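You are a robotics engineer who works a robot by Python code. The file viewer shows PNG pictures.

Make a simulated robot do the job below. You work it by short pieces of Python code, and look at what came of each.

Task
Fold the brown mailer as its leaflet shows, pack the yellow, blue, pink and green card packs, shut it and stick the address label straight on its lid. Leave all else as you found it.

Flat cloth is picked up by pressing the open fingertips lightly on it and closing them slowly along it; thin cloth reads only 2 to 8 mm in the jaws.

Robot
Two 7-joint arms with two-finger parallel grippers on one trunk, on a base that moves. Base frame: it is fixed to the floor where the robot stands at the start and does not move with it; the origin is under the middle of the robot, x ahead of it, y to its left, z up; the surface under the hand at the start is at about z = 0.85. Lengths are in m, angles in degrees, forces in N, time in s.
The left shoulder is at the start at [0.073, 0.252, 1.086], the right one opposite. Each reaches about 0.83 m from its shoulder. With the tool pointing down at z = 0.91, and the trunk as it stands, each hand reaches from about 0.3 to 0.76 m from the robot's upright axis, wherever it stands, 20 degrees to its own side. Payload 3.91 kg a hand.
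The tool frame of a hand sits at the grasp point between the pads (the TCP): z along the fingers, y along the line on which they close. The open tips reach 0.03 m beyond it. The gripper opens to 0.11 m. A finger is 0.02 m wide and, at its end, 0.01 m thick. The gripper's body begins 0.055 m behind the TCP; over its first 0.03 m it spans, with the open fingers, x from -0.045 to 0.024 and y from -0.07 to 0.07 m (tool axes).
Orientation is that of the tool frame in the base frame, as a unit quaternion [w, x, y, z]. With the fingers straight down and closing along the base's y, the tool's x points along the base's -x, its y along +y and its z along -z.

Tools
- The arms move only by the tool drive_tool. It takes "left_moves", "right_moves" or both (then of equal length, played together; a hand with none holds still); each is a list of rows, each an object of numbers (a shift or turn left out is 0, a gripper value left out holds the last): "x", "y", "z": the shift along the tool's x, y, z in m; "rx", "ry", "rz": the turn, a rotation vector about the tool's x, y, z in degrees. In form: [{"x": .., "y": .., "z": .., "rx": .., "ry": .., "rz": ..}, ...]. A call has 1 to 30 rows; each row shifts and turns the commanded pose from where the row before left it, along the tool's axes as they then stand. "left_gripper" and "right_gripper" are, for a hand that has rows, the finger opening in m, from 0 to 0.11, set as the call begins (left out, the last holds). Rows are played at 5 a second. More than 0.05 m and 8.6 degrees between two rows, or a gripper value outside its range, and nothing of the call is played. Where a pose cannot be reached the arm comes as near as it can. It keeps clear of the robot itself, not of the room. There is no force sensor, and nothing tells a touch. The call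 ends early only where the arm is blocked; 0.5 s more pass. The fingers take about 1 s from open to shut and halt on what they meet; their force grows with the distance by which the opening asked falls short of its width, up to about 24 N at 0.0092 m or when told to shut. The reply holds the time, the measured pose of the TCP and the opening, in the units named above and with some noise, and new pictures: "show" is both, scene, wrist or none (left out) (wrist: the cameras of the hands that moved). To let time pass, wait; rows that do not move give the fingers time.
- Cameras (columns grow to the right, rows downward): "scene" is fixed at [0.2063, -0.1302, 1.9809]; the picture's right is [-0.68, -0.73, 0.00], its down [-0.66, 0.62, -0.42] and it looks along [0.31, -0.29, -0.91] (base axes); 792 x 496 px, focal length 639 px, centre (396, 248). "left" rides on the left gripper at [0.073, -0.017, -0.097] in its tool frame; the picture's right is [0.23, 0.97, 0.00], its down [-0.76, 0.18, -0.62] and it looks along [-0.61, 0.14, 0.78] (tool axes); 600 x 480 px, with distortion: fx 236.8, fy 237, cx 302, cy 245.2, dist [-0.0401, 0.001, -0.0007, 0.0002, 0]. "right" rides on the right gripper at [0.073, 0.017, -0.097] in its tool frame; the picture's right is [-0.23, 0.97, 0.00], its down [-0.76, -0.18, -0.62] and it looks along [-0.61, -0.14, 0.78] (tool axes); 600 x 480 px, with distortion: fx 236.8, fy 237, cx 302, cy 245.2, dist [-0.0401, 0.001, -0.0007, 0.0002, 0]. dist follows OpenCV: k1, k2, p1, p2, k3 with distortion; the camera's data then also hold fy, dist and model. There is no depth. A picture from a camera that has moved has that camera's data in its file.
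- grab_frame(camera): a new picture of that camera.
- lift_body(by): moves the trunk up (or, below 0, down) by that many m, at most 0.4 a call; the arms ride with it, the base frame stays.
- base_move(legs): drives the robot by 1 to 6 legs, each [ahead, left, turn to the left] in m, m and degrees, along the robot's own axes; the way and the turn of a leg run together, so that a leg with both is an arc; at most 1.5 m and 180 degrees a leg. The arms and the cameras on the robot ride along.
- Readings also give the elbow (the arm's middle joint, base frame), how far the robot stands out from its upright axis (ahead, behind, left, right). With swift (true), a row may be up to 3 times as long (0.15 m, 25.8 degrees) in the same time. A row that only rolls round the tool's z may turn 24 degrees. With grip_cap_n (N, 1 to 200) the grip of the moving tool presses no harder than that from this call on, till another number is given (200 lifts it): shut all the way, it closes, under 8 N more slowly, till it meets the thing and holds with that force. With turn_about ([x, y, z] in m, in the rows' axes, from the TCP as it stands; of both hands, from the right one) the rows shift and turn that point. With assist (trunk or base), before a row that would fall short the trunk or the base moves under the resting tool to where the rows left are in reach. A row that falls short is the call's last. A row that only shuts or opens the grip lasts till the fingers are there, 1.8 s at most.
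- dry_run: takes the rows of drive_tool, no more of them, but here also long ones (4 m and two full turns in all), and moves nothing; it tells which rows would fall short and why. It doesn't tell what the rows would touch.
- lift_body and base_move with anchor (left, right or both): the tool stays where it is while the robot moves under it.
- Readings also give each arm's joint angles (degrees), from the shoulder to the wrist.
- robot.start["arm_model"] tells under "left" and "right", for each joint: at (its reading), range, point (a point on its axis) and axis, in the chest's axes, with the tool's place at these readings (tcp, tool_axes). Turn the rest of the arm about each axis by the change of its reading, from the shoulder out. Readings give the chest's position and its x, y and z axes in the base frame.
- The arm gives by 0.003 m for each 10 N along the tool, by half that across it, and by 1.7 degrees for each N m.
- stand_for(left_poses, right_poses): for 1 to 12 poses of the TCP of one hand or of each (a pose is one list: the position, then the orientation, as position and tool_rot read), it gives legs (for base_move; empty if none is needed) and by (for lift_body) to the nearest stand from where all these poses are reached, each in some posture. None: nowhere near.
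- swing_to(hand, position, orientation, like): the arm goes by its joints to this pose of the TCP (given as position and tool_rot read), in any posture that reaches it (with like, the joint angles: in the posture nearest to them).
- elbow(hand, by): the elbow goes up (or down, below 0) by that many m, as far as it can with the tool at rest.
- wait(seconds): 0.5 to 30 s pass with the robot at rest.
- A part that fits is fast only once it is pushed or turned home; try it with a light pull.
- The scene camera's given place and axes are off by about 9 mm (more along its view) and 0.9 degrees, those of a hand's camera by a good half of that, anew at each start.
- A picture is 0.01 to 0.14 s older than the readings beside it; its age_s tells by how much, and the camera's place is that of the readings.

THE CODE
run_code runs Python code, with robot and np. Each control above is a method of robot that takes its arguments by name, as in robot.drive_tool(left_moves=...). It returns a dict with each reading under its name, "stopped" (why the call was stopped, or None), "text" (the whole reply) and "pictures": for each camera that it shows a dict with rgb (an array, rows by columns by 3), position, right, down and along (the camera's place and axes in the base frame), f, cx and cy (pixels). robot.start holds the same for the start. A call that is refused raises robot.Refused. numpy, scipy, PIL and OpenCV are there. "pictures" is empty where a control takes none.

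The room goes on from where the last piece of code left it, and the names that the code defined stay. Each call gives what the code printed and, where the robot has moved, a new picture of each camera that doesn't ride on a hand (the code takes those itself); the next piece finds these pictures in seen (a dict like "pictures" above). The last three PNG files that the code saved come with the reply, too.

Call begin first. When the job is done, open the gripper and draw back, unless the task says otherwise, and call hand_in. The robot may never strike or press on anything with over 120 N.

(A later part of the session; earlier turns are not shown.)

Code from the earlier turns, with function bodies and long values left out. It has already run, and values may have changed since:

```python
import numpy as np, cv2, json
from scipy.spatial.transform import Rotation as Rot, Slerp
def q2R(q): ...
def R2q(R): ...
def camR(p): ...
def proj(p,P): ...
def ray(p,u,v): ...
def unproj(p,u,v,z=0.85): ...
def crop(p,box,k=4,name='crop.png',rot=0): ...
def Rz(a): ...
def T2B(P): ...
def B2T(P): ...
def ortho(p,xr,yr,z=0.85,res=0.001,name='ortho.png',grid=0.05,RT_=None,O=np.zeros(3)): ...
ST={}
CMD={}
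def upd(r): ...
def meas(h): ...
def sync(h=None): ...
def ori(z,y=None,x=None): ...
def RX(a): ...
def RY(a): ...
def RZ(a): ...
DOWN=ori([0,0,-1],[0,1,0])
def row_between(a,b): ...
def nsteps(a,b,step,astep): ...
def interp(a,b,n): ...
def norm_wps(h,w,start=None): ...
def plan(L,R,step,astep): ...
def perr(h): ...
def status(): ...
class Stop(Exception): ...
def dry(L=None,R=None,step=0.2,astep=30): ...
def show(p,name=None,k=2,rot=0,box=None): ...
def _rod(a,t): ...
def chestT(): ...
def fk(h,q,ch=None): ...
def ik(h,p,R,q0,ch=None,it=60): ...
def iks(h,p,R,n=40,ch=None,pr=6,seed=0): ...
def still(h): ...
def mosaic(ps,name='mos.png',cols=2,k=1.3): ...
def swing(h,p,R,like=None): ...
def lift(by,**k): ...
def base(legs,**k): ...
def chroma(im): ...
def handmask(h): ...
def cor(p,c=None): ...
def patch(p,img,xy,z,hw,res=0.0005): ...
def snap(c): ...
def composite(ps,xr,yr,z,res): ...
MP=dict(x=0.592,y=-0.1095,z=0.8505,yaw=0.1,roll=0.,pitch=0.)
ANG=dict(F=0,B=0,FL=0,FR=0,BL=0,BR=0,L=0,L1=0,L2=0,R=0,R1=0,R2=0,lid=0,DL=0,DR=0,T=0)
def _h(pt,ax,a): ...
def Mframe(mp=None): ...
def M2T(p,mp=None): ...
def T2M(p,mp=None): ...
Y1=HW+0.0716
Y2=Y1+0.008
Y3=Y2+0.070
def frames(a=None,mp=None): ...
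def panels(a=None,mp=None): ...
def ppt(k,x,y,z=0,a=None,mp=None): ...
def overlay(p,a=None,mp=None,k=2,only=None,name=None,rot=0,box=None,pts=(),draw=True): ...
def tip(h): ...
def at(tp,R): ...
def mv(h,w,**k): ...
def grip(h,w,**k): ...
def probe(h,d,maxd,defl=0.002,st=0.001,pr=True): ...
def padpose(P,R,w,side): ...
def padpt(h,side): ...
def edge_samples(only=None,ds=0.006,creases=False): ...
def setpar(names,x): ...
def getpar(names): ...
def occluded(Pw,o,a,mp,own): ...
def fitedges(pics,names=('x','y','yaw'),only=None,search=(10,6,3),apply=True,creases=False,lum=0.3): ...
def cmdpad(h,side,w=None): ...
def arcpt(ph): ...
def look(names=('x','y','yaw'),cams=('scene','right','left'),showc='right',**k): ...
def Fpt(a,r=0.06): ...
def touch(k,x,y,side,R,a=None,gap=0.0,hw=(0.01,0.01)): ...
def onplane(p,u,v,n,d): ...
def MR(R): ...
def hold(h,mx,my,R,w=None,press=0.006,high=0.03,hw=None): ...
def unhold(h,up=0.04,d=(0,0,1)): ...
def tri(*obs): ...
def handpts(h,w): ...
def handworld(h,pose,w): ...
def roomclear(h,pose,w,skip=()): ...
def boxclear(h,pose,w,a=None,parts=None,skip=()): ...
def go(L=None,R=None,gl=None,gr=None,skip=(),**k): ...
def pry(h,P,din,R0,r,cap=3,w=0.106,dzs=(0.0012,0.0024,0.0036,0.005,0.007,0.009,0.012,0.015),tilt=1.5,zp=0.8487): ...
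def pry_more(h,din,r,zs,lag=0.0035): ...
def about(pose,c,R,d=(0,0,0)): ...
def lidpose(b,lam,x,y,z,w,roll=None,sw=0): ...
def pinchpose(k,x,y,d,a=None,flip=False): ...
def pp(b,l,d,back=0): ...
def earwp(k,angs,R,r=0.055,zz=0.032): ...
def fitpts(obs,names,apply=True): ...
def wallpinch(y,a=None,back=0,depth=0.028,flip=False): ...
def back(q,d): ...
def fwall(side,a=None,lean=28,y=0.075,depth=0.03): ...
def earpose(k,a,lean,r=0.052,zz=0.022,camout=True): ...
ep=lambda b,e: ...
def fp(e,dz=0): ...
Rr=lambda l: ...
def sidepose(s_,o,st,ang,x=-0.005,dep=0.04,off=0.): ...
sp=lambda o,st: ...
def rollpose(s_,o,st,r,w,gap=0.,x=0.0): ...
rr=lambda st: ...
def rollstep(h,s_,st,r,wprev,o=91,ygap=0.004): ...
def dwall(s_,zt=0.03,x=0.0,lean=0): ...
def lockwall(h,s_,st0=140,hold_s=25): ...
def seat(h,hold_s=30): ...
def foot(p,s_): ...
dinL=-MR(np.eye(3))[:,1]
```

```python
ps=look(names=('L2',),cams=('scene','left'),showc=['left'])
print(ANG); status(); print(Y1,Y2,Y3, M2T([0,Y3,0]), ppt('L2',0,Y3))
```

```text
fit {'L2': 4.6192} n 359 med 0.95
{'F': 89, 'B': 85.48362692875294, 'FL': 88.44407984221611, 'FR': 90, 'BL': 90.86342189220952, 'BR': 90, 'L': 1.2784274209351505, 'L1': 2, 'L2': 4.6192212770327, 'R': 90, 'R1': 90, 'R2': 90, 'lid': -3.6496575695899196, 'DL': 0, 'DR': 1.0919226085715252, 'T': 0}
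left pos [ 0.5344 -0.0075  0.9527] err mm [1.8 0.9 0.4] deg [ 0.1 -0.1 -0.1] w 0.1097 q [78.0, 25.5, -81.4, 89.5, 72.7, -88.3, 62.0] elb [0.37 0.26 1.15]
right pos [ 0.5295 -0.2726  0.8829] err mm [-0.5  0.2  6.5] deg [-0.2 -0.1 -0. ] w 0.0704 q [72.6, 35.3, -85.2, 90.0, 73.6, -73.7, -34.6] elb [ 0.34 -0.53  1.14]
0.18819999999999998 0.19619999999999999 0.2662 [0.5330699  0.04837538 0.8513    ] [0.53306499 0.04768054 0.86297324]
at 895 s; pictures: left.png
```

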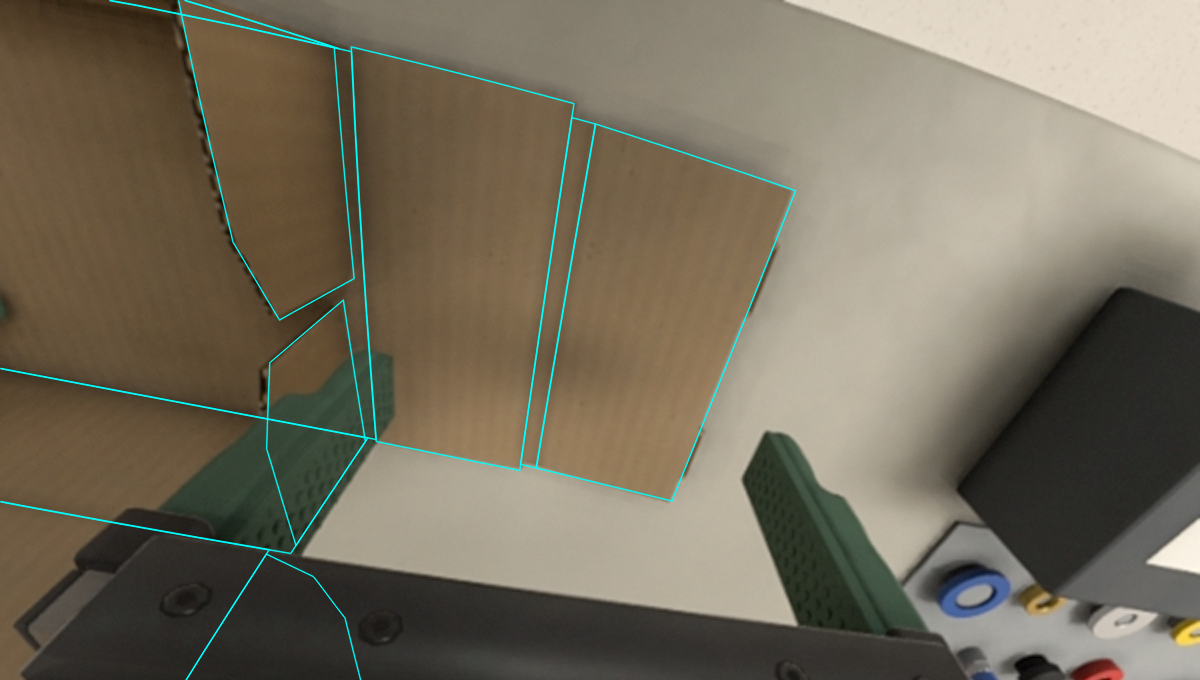

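```python
grip('left',0.04)
R20=MR(RX(-20)@DOWN);E=M2T([0,Y3,0]);S=E-dinL*0.006
mv('left',padpose([S[0],S[1],0.885],R20,0.04,+1),free='l',quiet=True)
mv('left',padpose([S[0],S[1],0.858],R20,0.04,+1),free='l',fix=True,quiet=True,step=0.012)
mv('left',padpose([S[0],S[1],0.8538],R20,0.04,+1),quiet=True,step=0.003,check=False)
print(padpt('left',1).round(4),padpt('left',-1).round(4),perr('left')[0]*1000)
S=E+dinL*0.004
mv('left',padpose([S[0],S[1],0.8538],R20,0.04,+1),quiet=True,step=0.003,check=False)
print(padpt('left',1).round(4),padpt('left',-1).round(4),perr('left')[0]*1000, ST['left_width'])
ps=look(names=None,cams=('left',),showc=['left'])
```

```text
[0.5321 0.0536 0.8531] [0.532  0.0158 0.8666] [-0.96876249 -1.05213834 -0.73118149]
[0.5317 0.0437 0.8541] [0.5316 0.0059 0.8676] [-1.29782512 -0.97258323  0.26881851] 0.0401
at 901 s; pictures: scene, left.png
```

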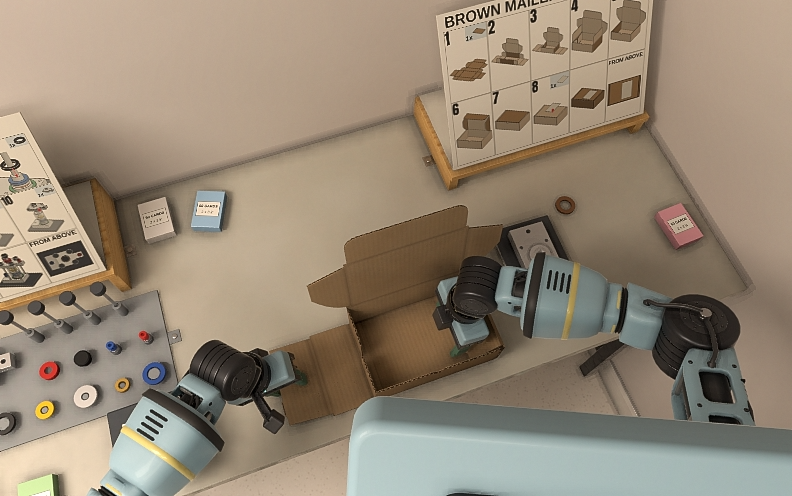

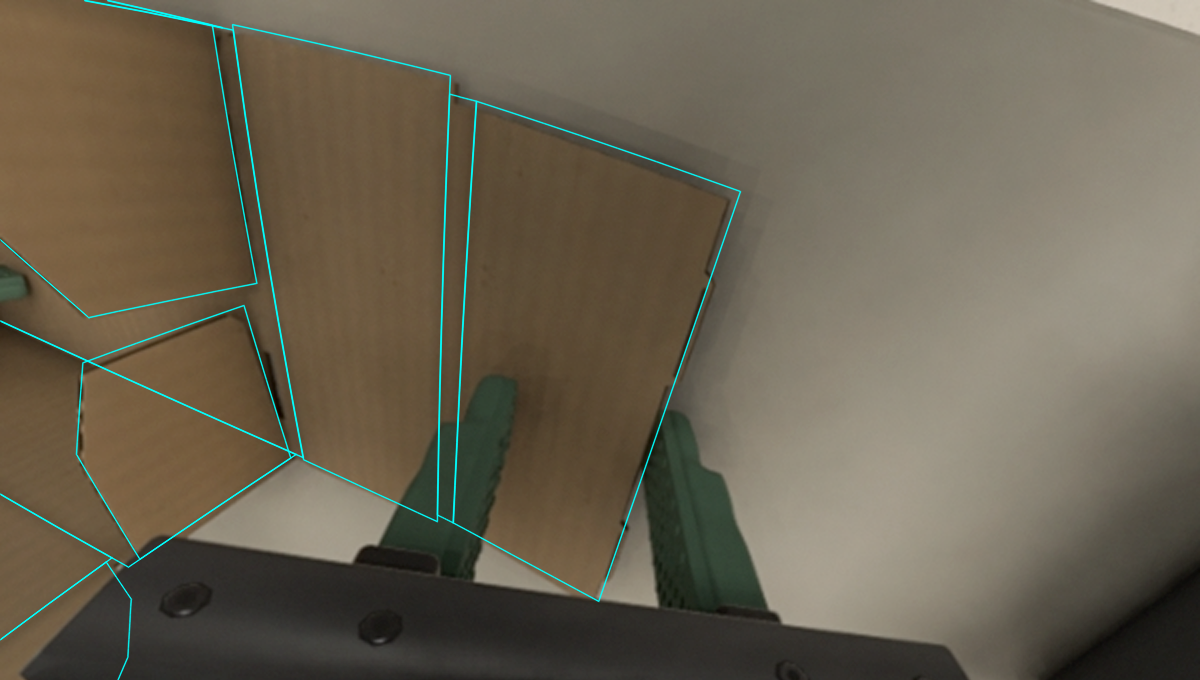

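```python
S=E+dinL*0.006
mv('left',padpose([S[0],S[1],0.8538],R20,0.04,+1),quiet=True,step=0.003,check=False)
print(padpt('left',1).round(4),perr('left')[0]*1000, ST['left_width'])
pry_more('left',dinL,0.085,[.002,.003,.003,.004,.004],lag=0.003)
ps=look(names=('L2',),cams=('left','scene'),showc=['left'])
```

```text
[0.5304 0.0421 0.854 ] [-2.57203493 -0.75033267  0.16881851] 0.0405
   [0.5314 0.0421 0.8557] 0.0408 lag 1.0
   [0.5313 0.0396 0.8577] 0.0412 lag -0.5
   [0.5309 0.0394 0.8606] 0.0411 lag 1.3
   [0.5319 0.0363 0.866 ] 0.041 lag -0.3
   [0.5307 0.0345 0.8688] 0.0409 lag 0.6
fit {'L2': 25.0275} n 370 med 1.00
at 904 s; pictures: scene, left.png
```

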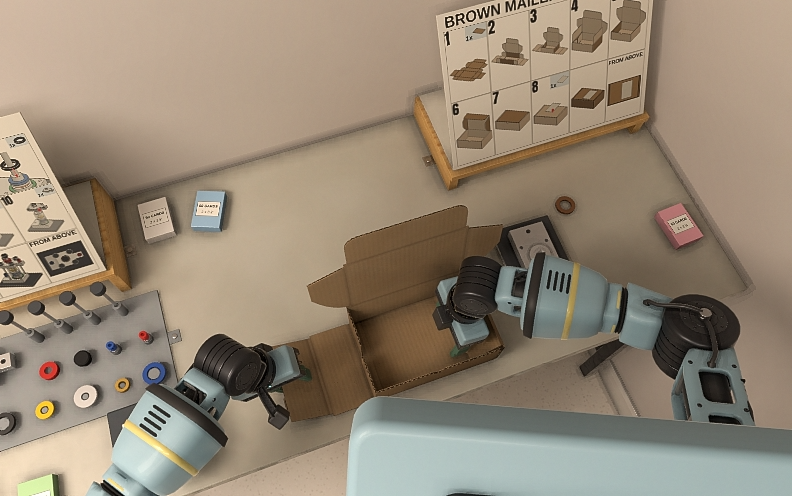

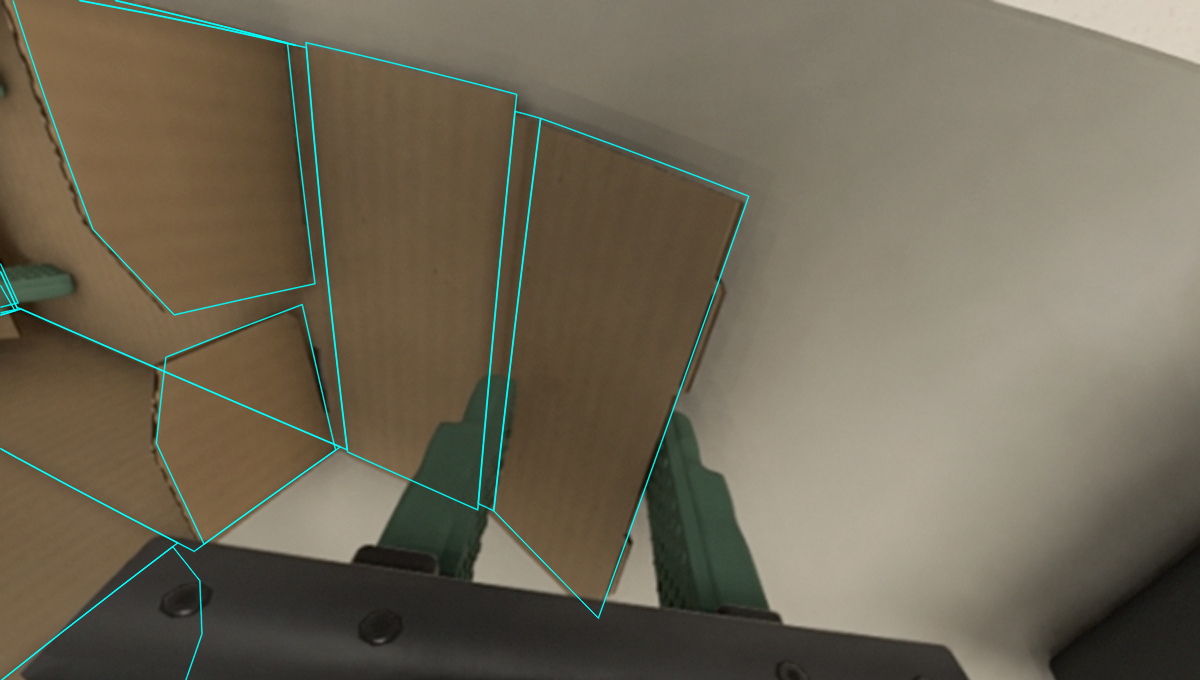

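```python
pry_more('left',dinL,0.085,[.004,.004,.004],lag=0.002)
ps=look(names=('L','L2'),cams=('left','scene'),showc=['left'])
print(ANG, ppt('L2',0,Y3), padpt('left',1))
for q in [sidepose(+1,9,38,0,x=0,dep=.022,off=.019),sidepose(+1,10,38,15,x=0,dep=.03,off=.019),sidepose(+1,12,38,35,dep=.035,off=.01),sidepose(+1,91,23,35,dep=.035)]:
    print(q[0].round(4)); print(q[1].round(2), roomclear('left',q,0.04,()))
print(CMD['left'][1].round(2))
```

```text
[0.533  0.0313 0.8733] 0.0409 lag -0.8
   [0.5326 0.0288 0.8767] 0.0408 lag -0.7
   [0.5324 0.0277 0.8819] 0.0408 lag 1.0
fit {'L': 9.7234, 'L2': 20.3216} n 364 med 1.00
{'F': 89, 'B': 85.48362692875294, 'FL': 88.44407984221611, 'FR': 90, 'BL': 90.86342189220952, 'BR': 90, 'L': 9.723360962133922, 'L1': 2, 'L2': 20.32157654693957, 'R': 90, 'R1': 90, 'R2': 90, 'lid': -3.6496575695899196, 'DL': 0, 'DR': 1.0919226085715252, 'T': 0} [0.53298618 0.0365145  0.902159  ] [0.53243292 0.0277438  0.88189643]
[0.5328 0.0159 0.9363]
[[-1.    0.01 -0.  ]
 [ 0.01  0.73 -0.68]
 [-0.   -0.68 -0.73]] (0.0593, 'bench', np.str_('finger'))
[0.525  0.0084 0.9316]
[[-0.97  0.01  0.25]
 [-0.17  0.74 -0.65]
 [-0.19 -0.67 -0.72]] (0.0535, 'bench', np.str_('finger'))
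[0.5106 0.0065 0.9224]
[[-0.82  0.01  0.57]
 [-0.36  0.77 -0.53]
 [-0.44 -0.64 -0.63]] (0.0453, 'bench', np.str_('finger'))
[ 0.5096 -0.1283  0.9851]
[[-0.82  0.01  0.58]
 [ 0.24  0.91  0.33]
 [-0.52  0.41 -0.75]] (0.1106, 'bench', np.str_('finger'))
[[-1.    0.01 -0.  ]
 [ 0.01  0.94 -0.34]
 [-0.   -0.34 -0.94]]
at 906 s; pictures: scene, left.png
```

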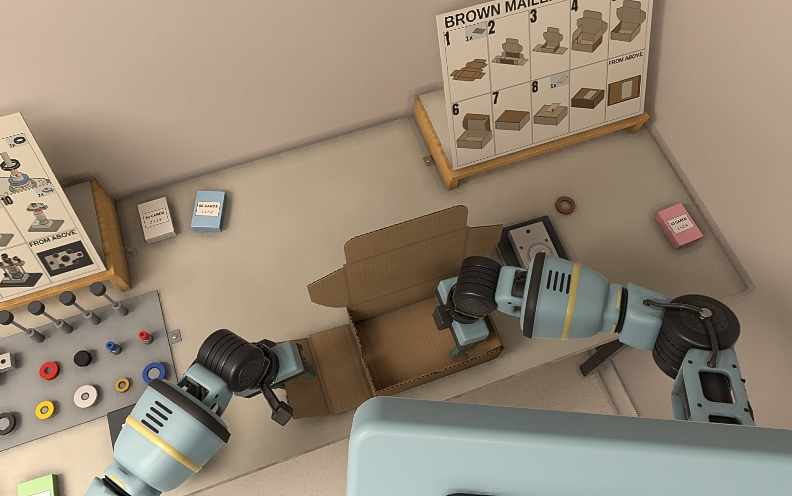

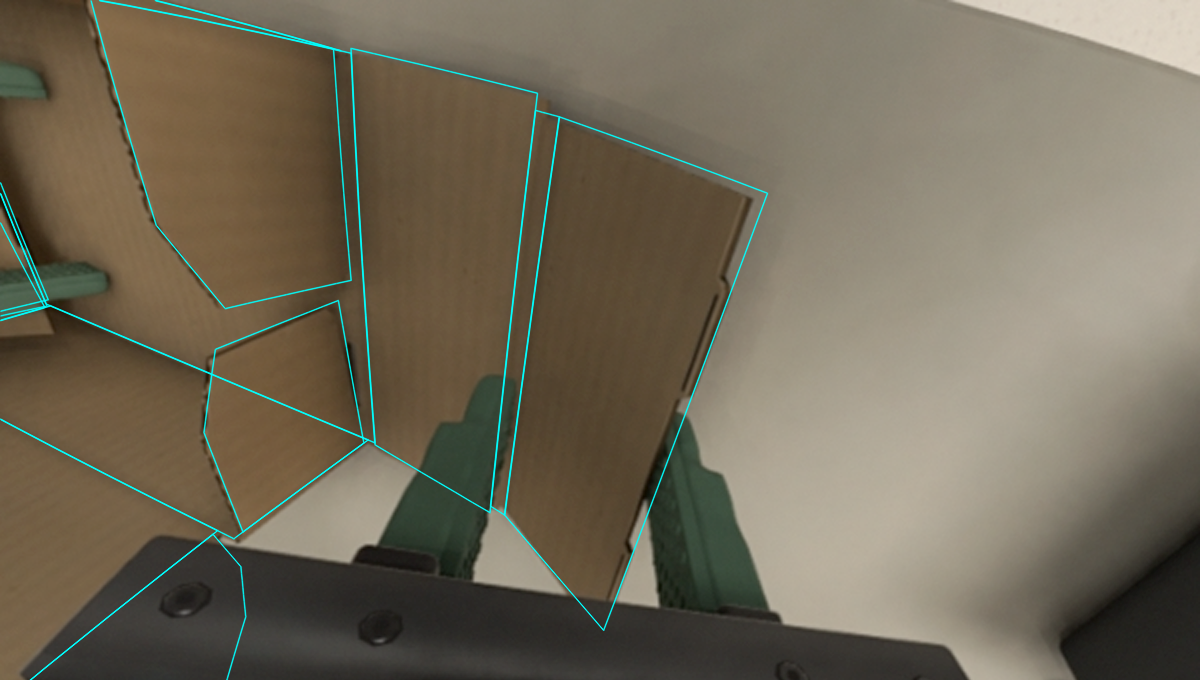

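```python
c=np.array([0.533,0.0335,0.898])
q=about(CMD['left'],c,Rot.from_rotvec(MR(np.eye(3))[:,0]*np.radians(-15)).as_matrix())
mv('left',q,quiet=True,astep=3)
print(padpt('left',1).round(4))
mv('left',sidepose(+1,9,38,0,x=0,dep=.022,off=.019),quiet=True,astep=3,step=0.005)
print(padpt('left',1).round(4),ST['left_width'])
ANG.update(L=9,L1=19,L2=19)
ps=look(names=None,cams=('left','scene'),showc=['left'])
```

```text
[0.5322 0.0223 0.8852]
[0.5332 0.0087 0.9014] 0.0403
at 909 s; pictures: scene, left.png
```

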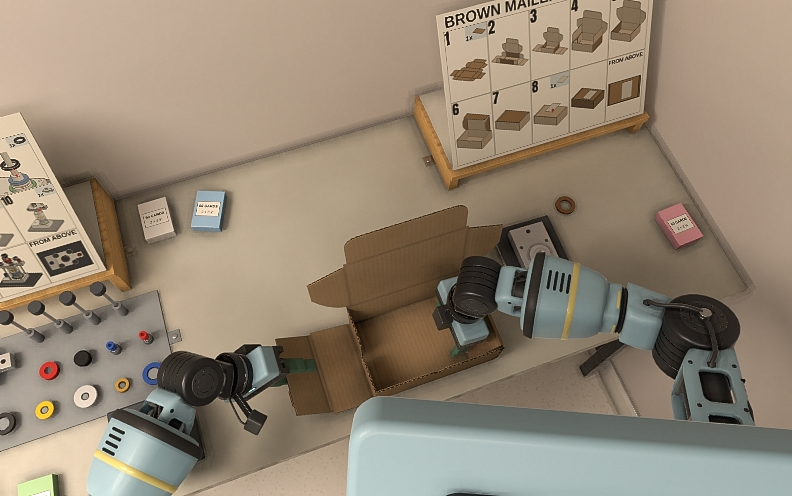

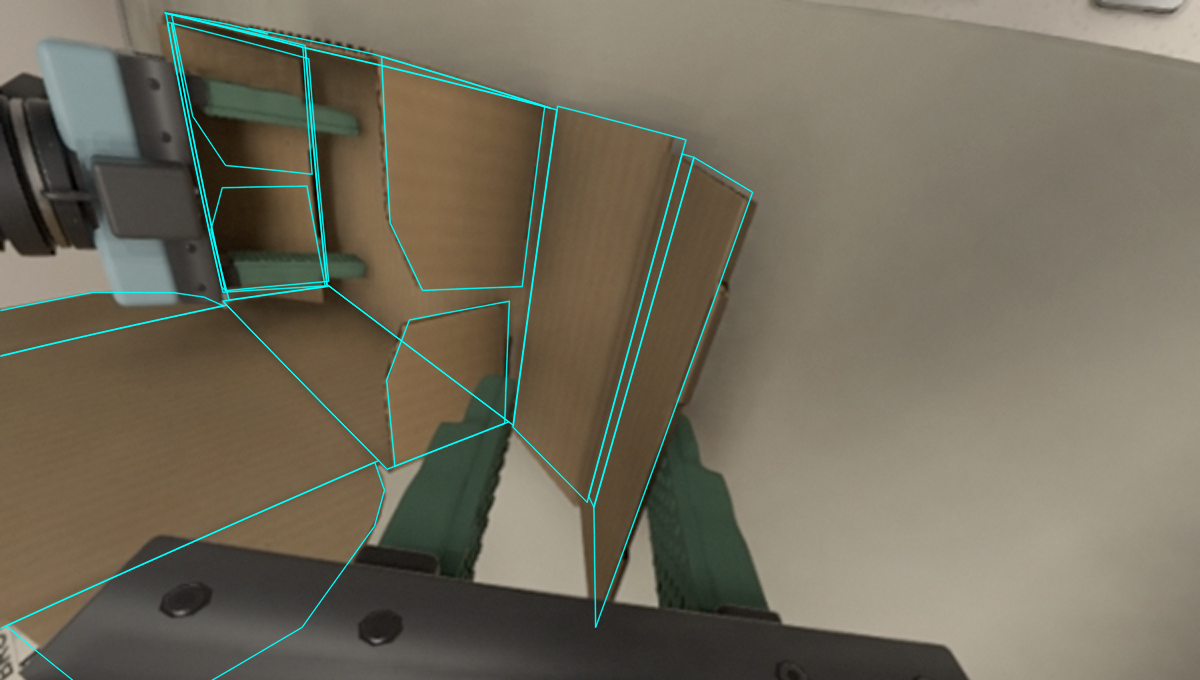

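```python
mv('left',sidepose(+1,10,38,15,x=0,dep=.03,off=.019),quiet=True,astep=4,step=0.006)
mv('left',sidepose(+1,12,38,35,dep=.035,off=.01),quiet=True,astep=4,step=0.006,gl=0.022)
mv('left',sidepose(+1,12,38,35,dep=.035,off=.005),quiet=True,gl=0.012)
mv('left',sidepose(+1,12,38,35,dep=.035),quiet=True,gl=0.0); grip('left',0.0)
print(ST['left_width'],perr('left')[0]*1000)
os_=np.linspace(12,50,9)[1:]
mv('left',[sidepose(+1,o,38-15*(o-12)/79,35,dep=.035) for o in os_],quiet=True,astep=4,step=0.008)
ANG.update(L=50,L1=15.4,L2=15.4)
print(ST['left_width'],perr('left')[0]*1000)
ps=look(names=None,cams=('left','scene'),showc=['left','scene'])
```

```text
0.0026 [-0.96472919 -2.30224575 -0.34354332]
0.0026 [-0.04387068 -1.27735775 -1.12791222]
at 917 s; pictures: scene, left.png, scene.png
```

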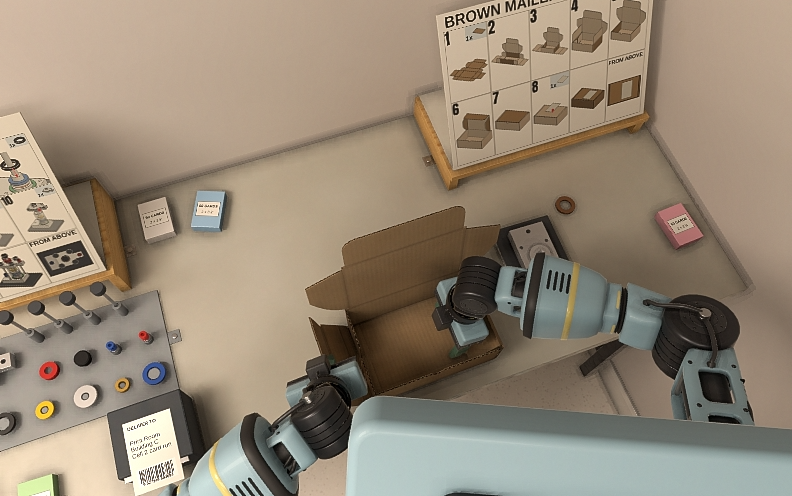

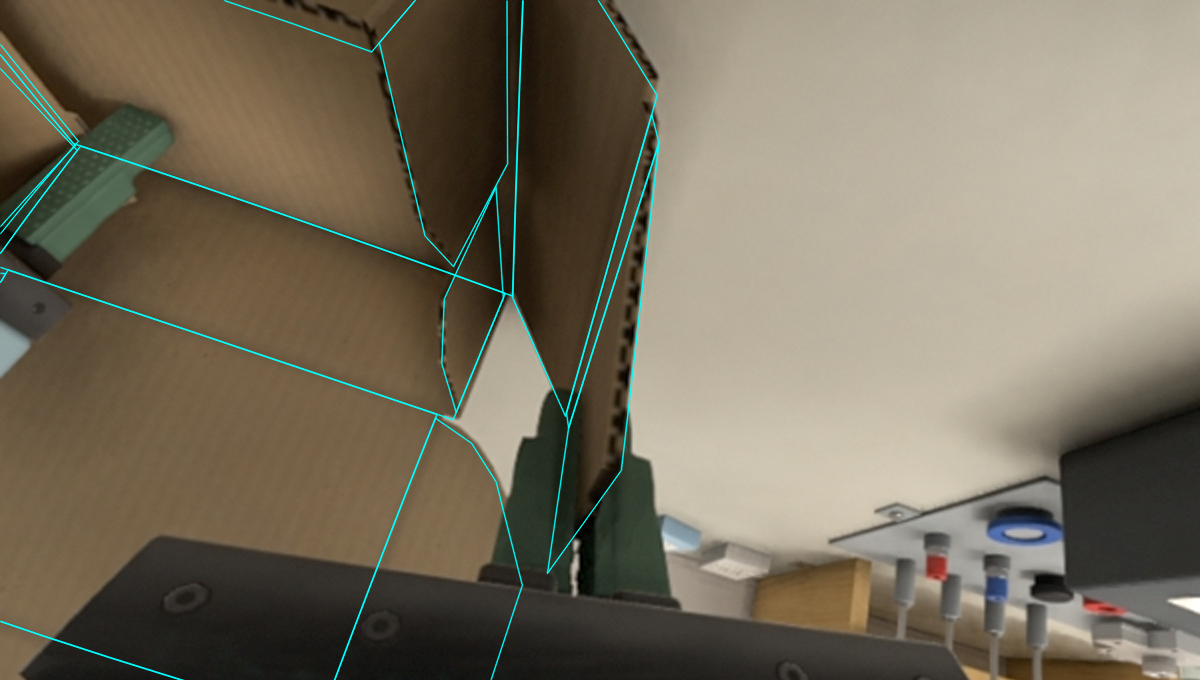

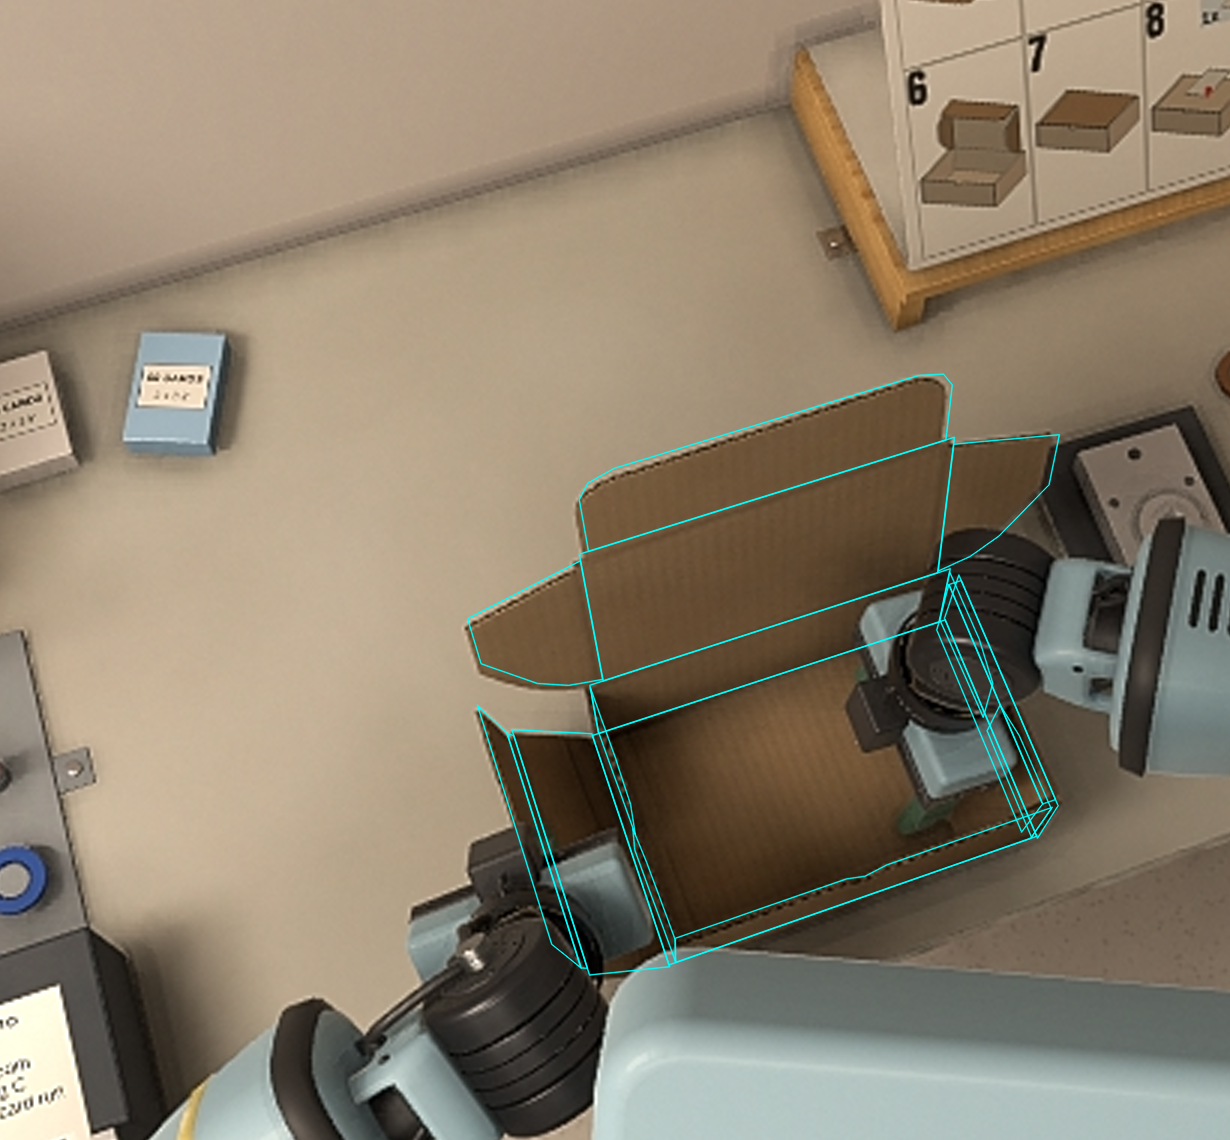

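```python
ps=look(names=('x','y','yaw'),cams=('left','scene'),showc=[],only=['base','F','B','lid','T','DL','DR','FL','BL'])
os_=np.linspace(50,91,9)[1:]
mv('left',[sidepose(+1,o,38-15*(o-12)/79,35,dep=.035) for o in os_],quiet=True,astep=4,step=0.008)
ANG.update(L=91,L1=11.5,L2=11.5)
print(ST['left_width'],perr('left')[0]*1000)
ps=look(names=None,cams=('left','scene','right'),showc=['left','scene','right'])
```

```text
fit {'x': 0.5298, 'y': -0.2168, 'yaw': 0.707} n 261 med 0.61
0.0026 [ 0.83152276  0.50396248 -1.62353292]
at 921 s; pictures: scene, left.png, scene.png, right.png
```

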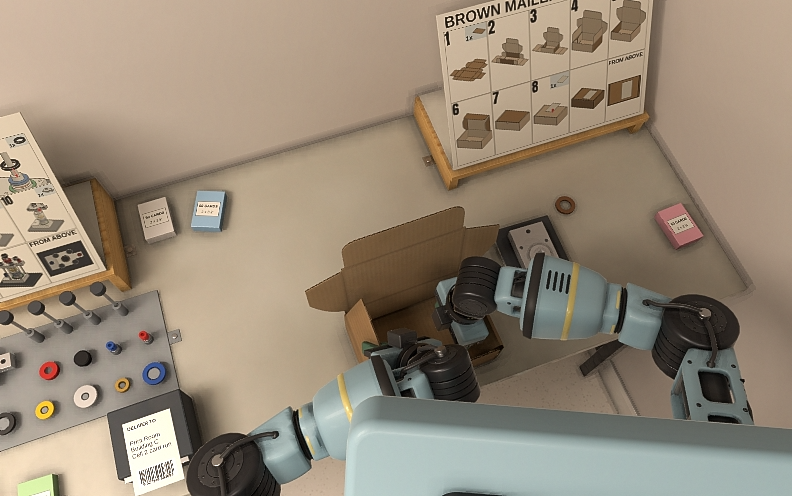

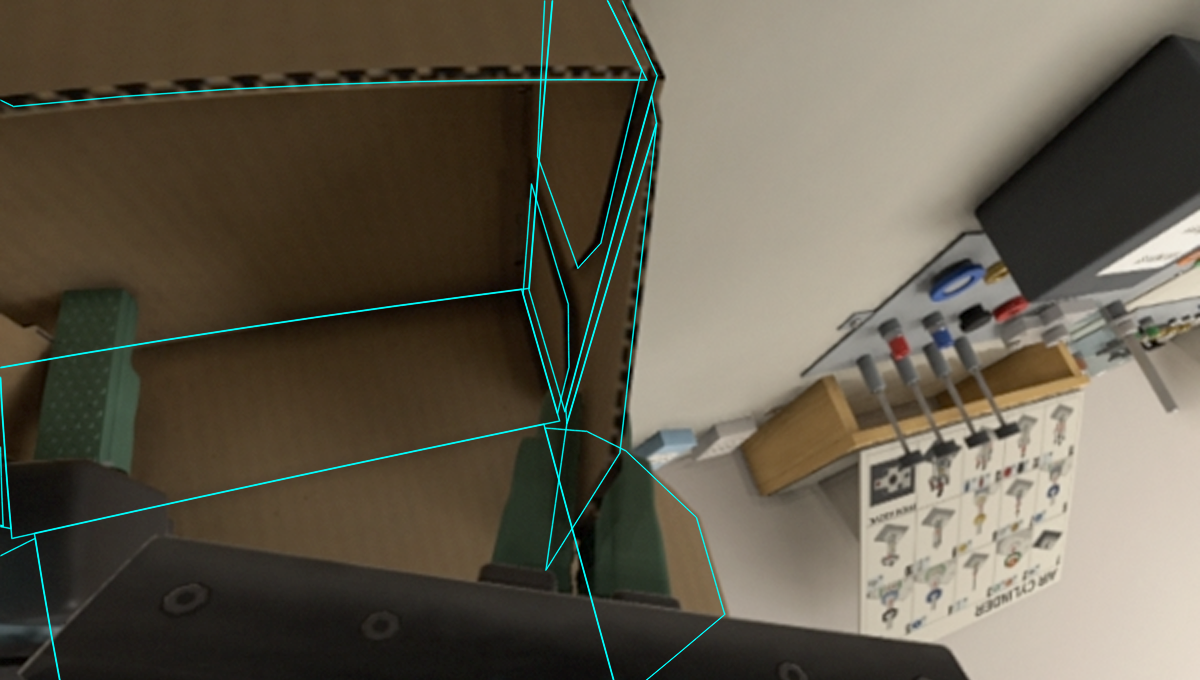

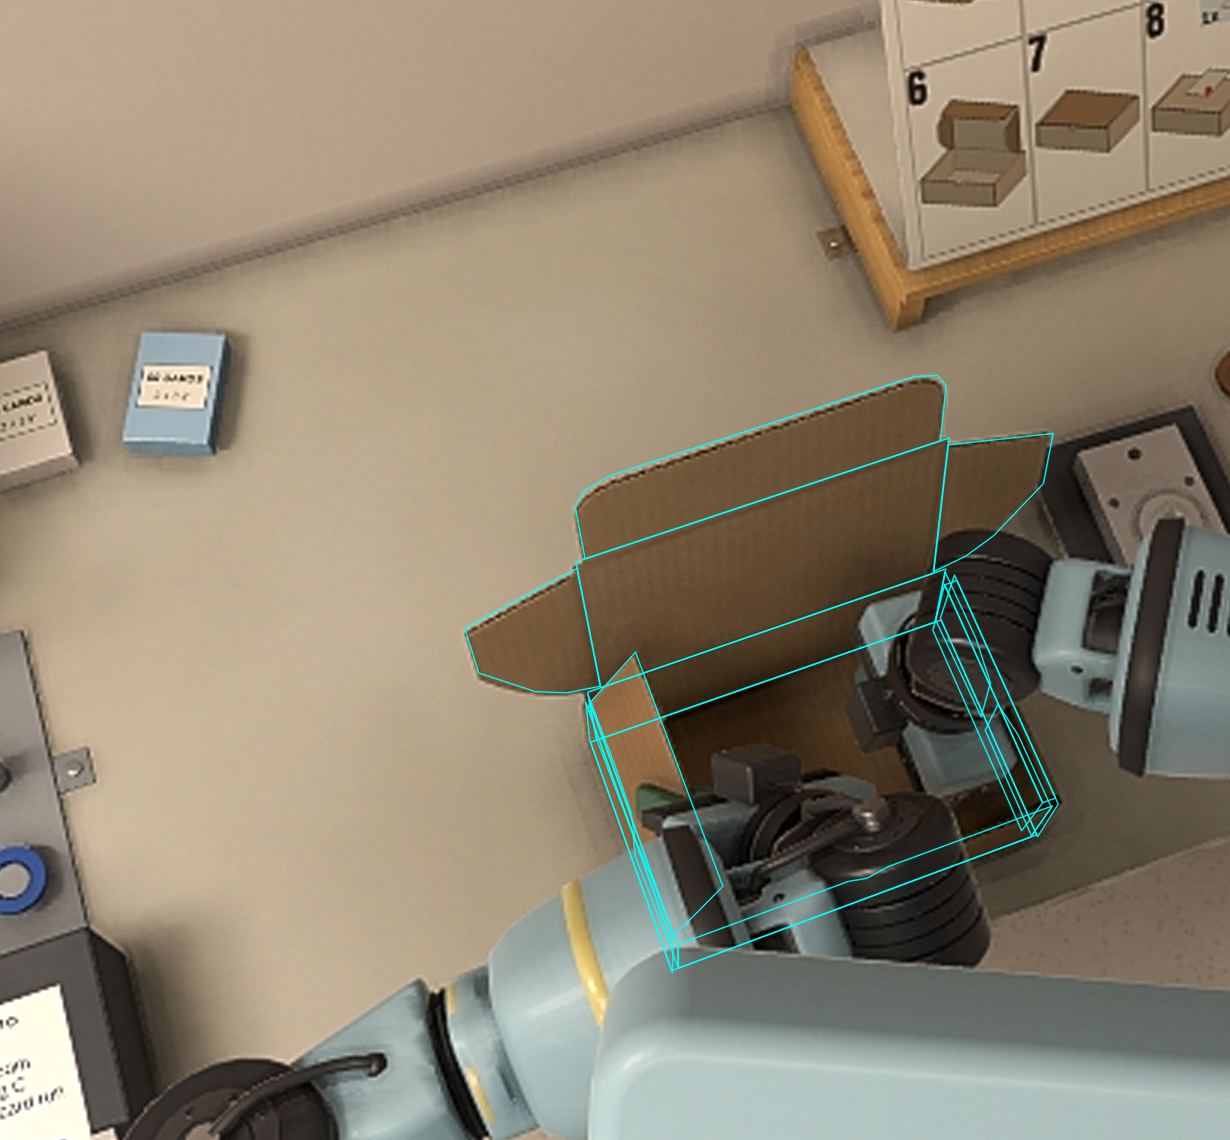

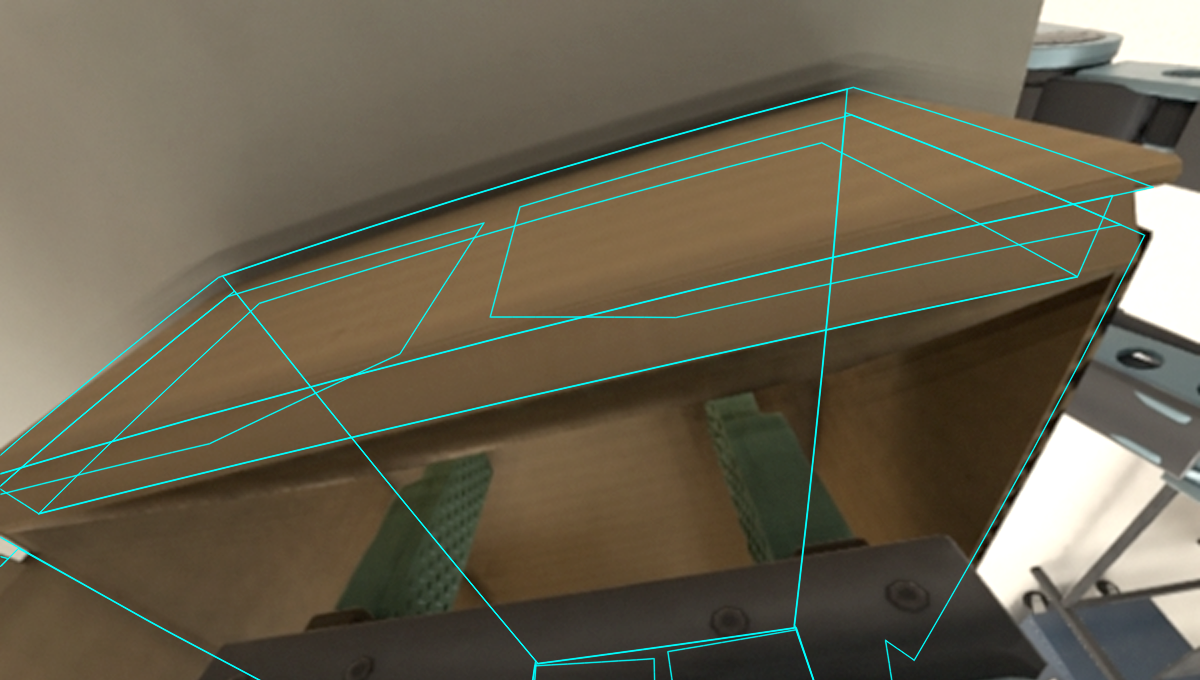

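```python
upd(robot.wait(seconds=20))
pl=snap('left');pr=snap('right')
from PIL import Image
Image.fromarray(np.clip(pr['rgb'].astype(float)*1.5,0,255).astype(np.uint8)).resize((1200,960)).save('r.png')
Image.fromarray(np.clip(pl['rgb'].astype(float)*1.5,0,255).astype(np.uint8)).resize((1200,960)).save('l.png')
```

```text
at 941 s; pictures: scene, r.png, l.png
```

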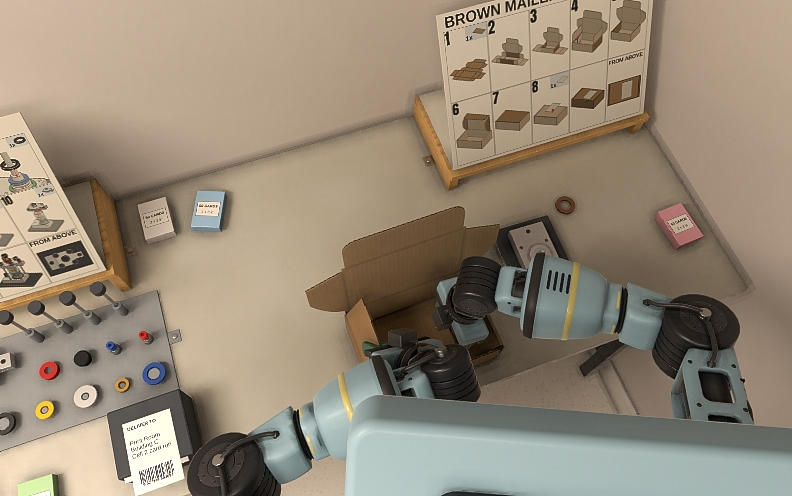

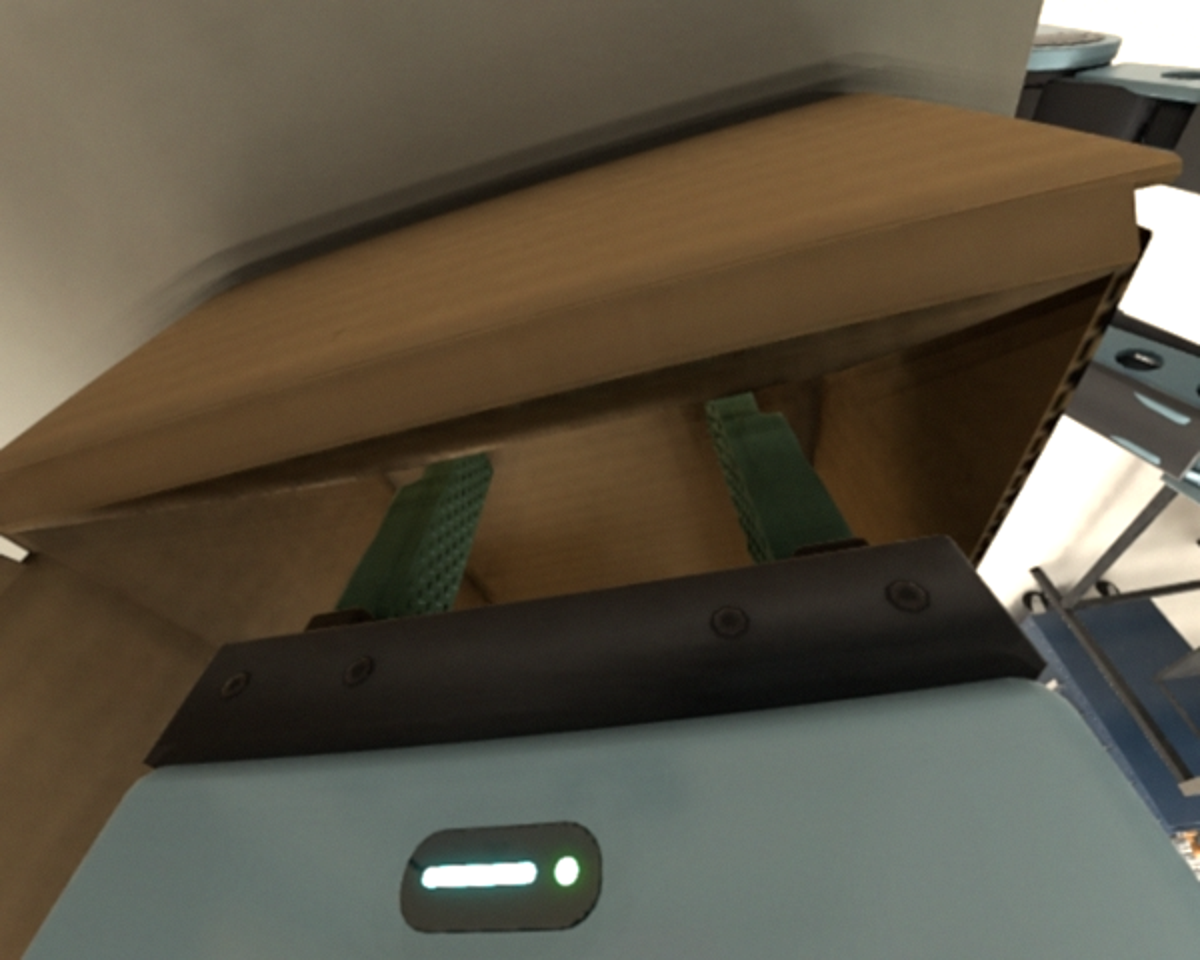

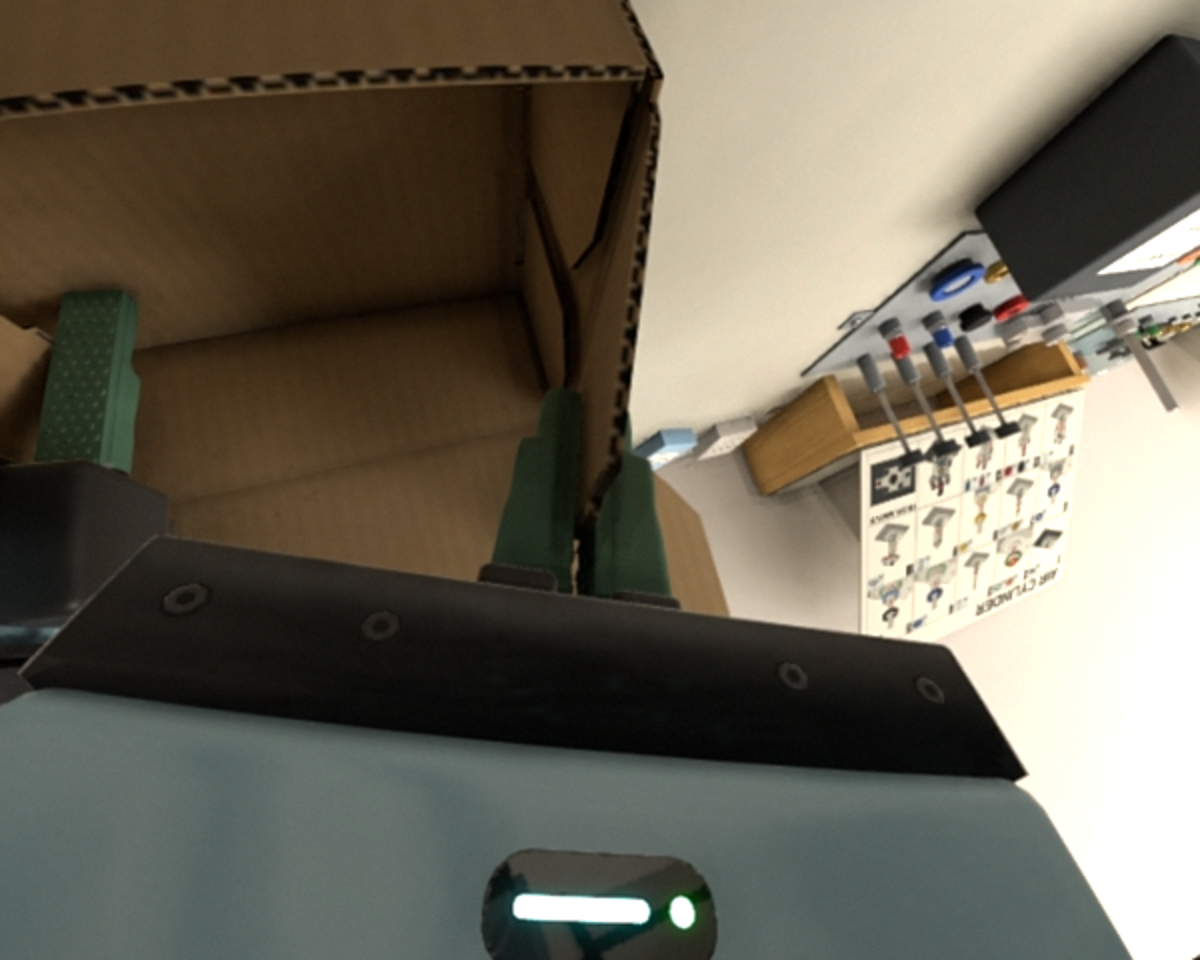

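```python
mv('left',sidepose(+1,92,23,35,dep=.035),quiet=True)
for i in range(4): upd(robot.wait(seconds=30))
print(perr('left')[0]*1000)
mv('left',[sidepose(+1,o,23,35,dep=.035) for o in (88,84)],quiet=True)
grip('left',0.012); grip('left',0.06)
q=CMD['left'];mv('left',back(q,0.06),quiet=True,step=0.02)
ANG.update(L=75,L1=11.5,L2=11.5)
ps=look(names=('L','L2'),cams=('left','scene'),showc=['left','scene'],search=(16,10,6,3))
```

```text
[ 1.01806388 -0.35286358 -1.52823142]
fit {'L': 65.0362, 'L2': 40.5231} n 321 med 1.50
at 1065 s; pictures: scene, left.png, scene.png
```

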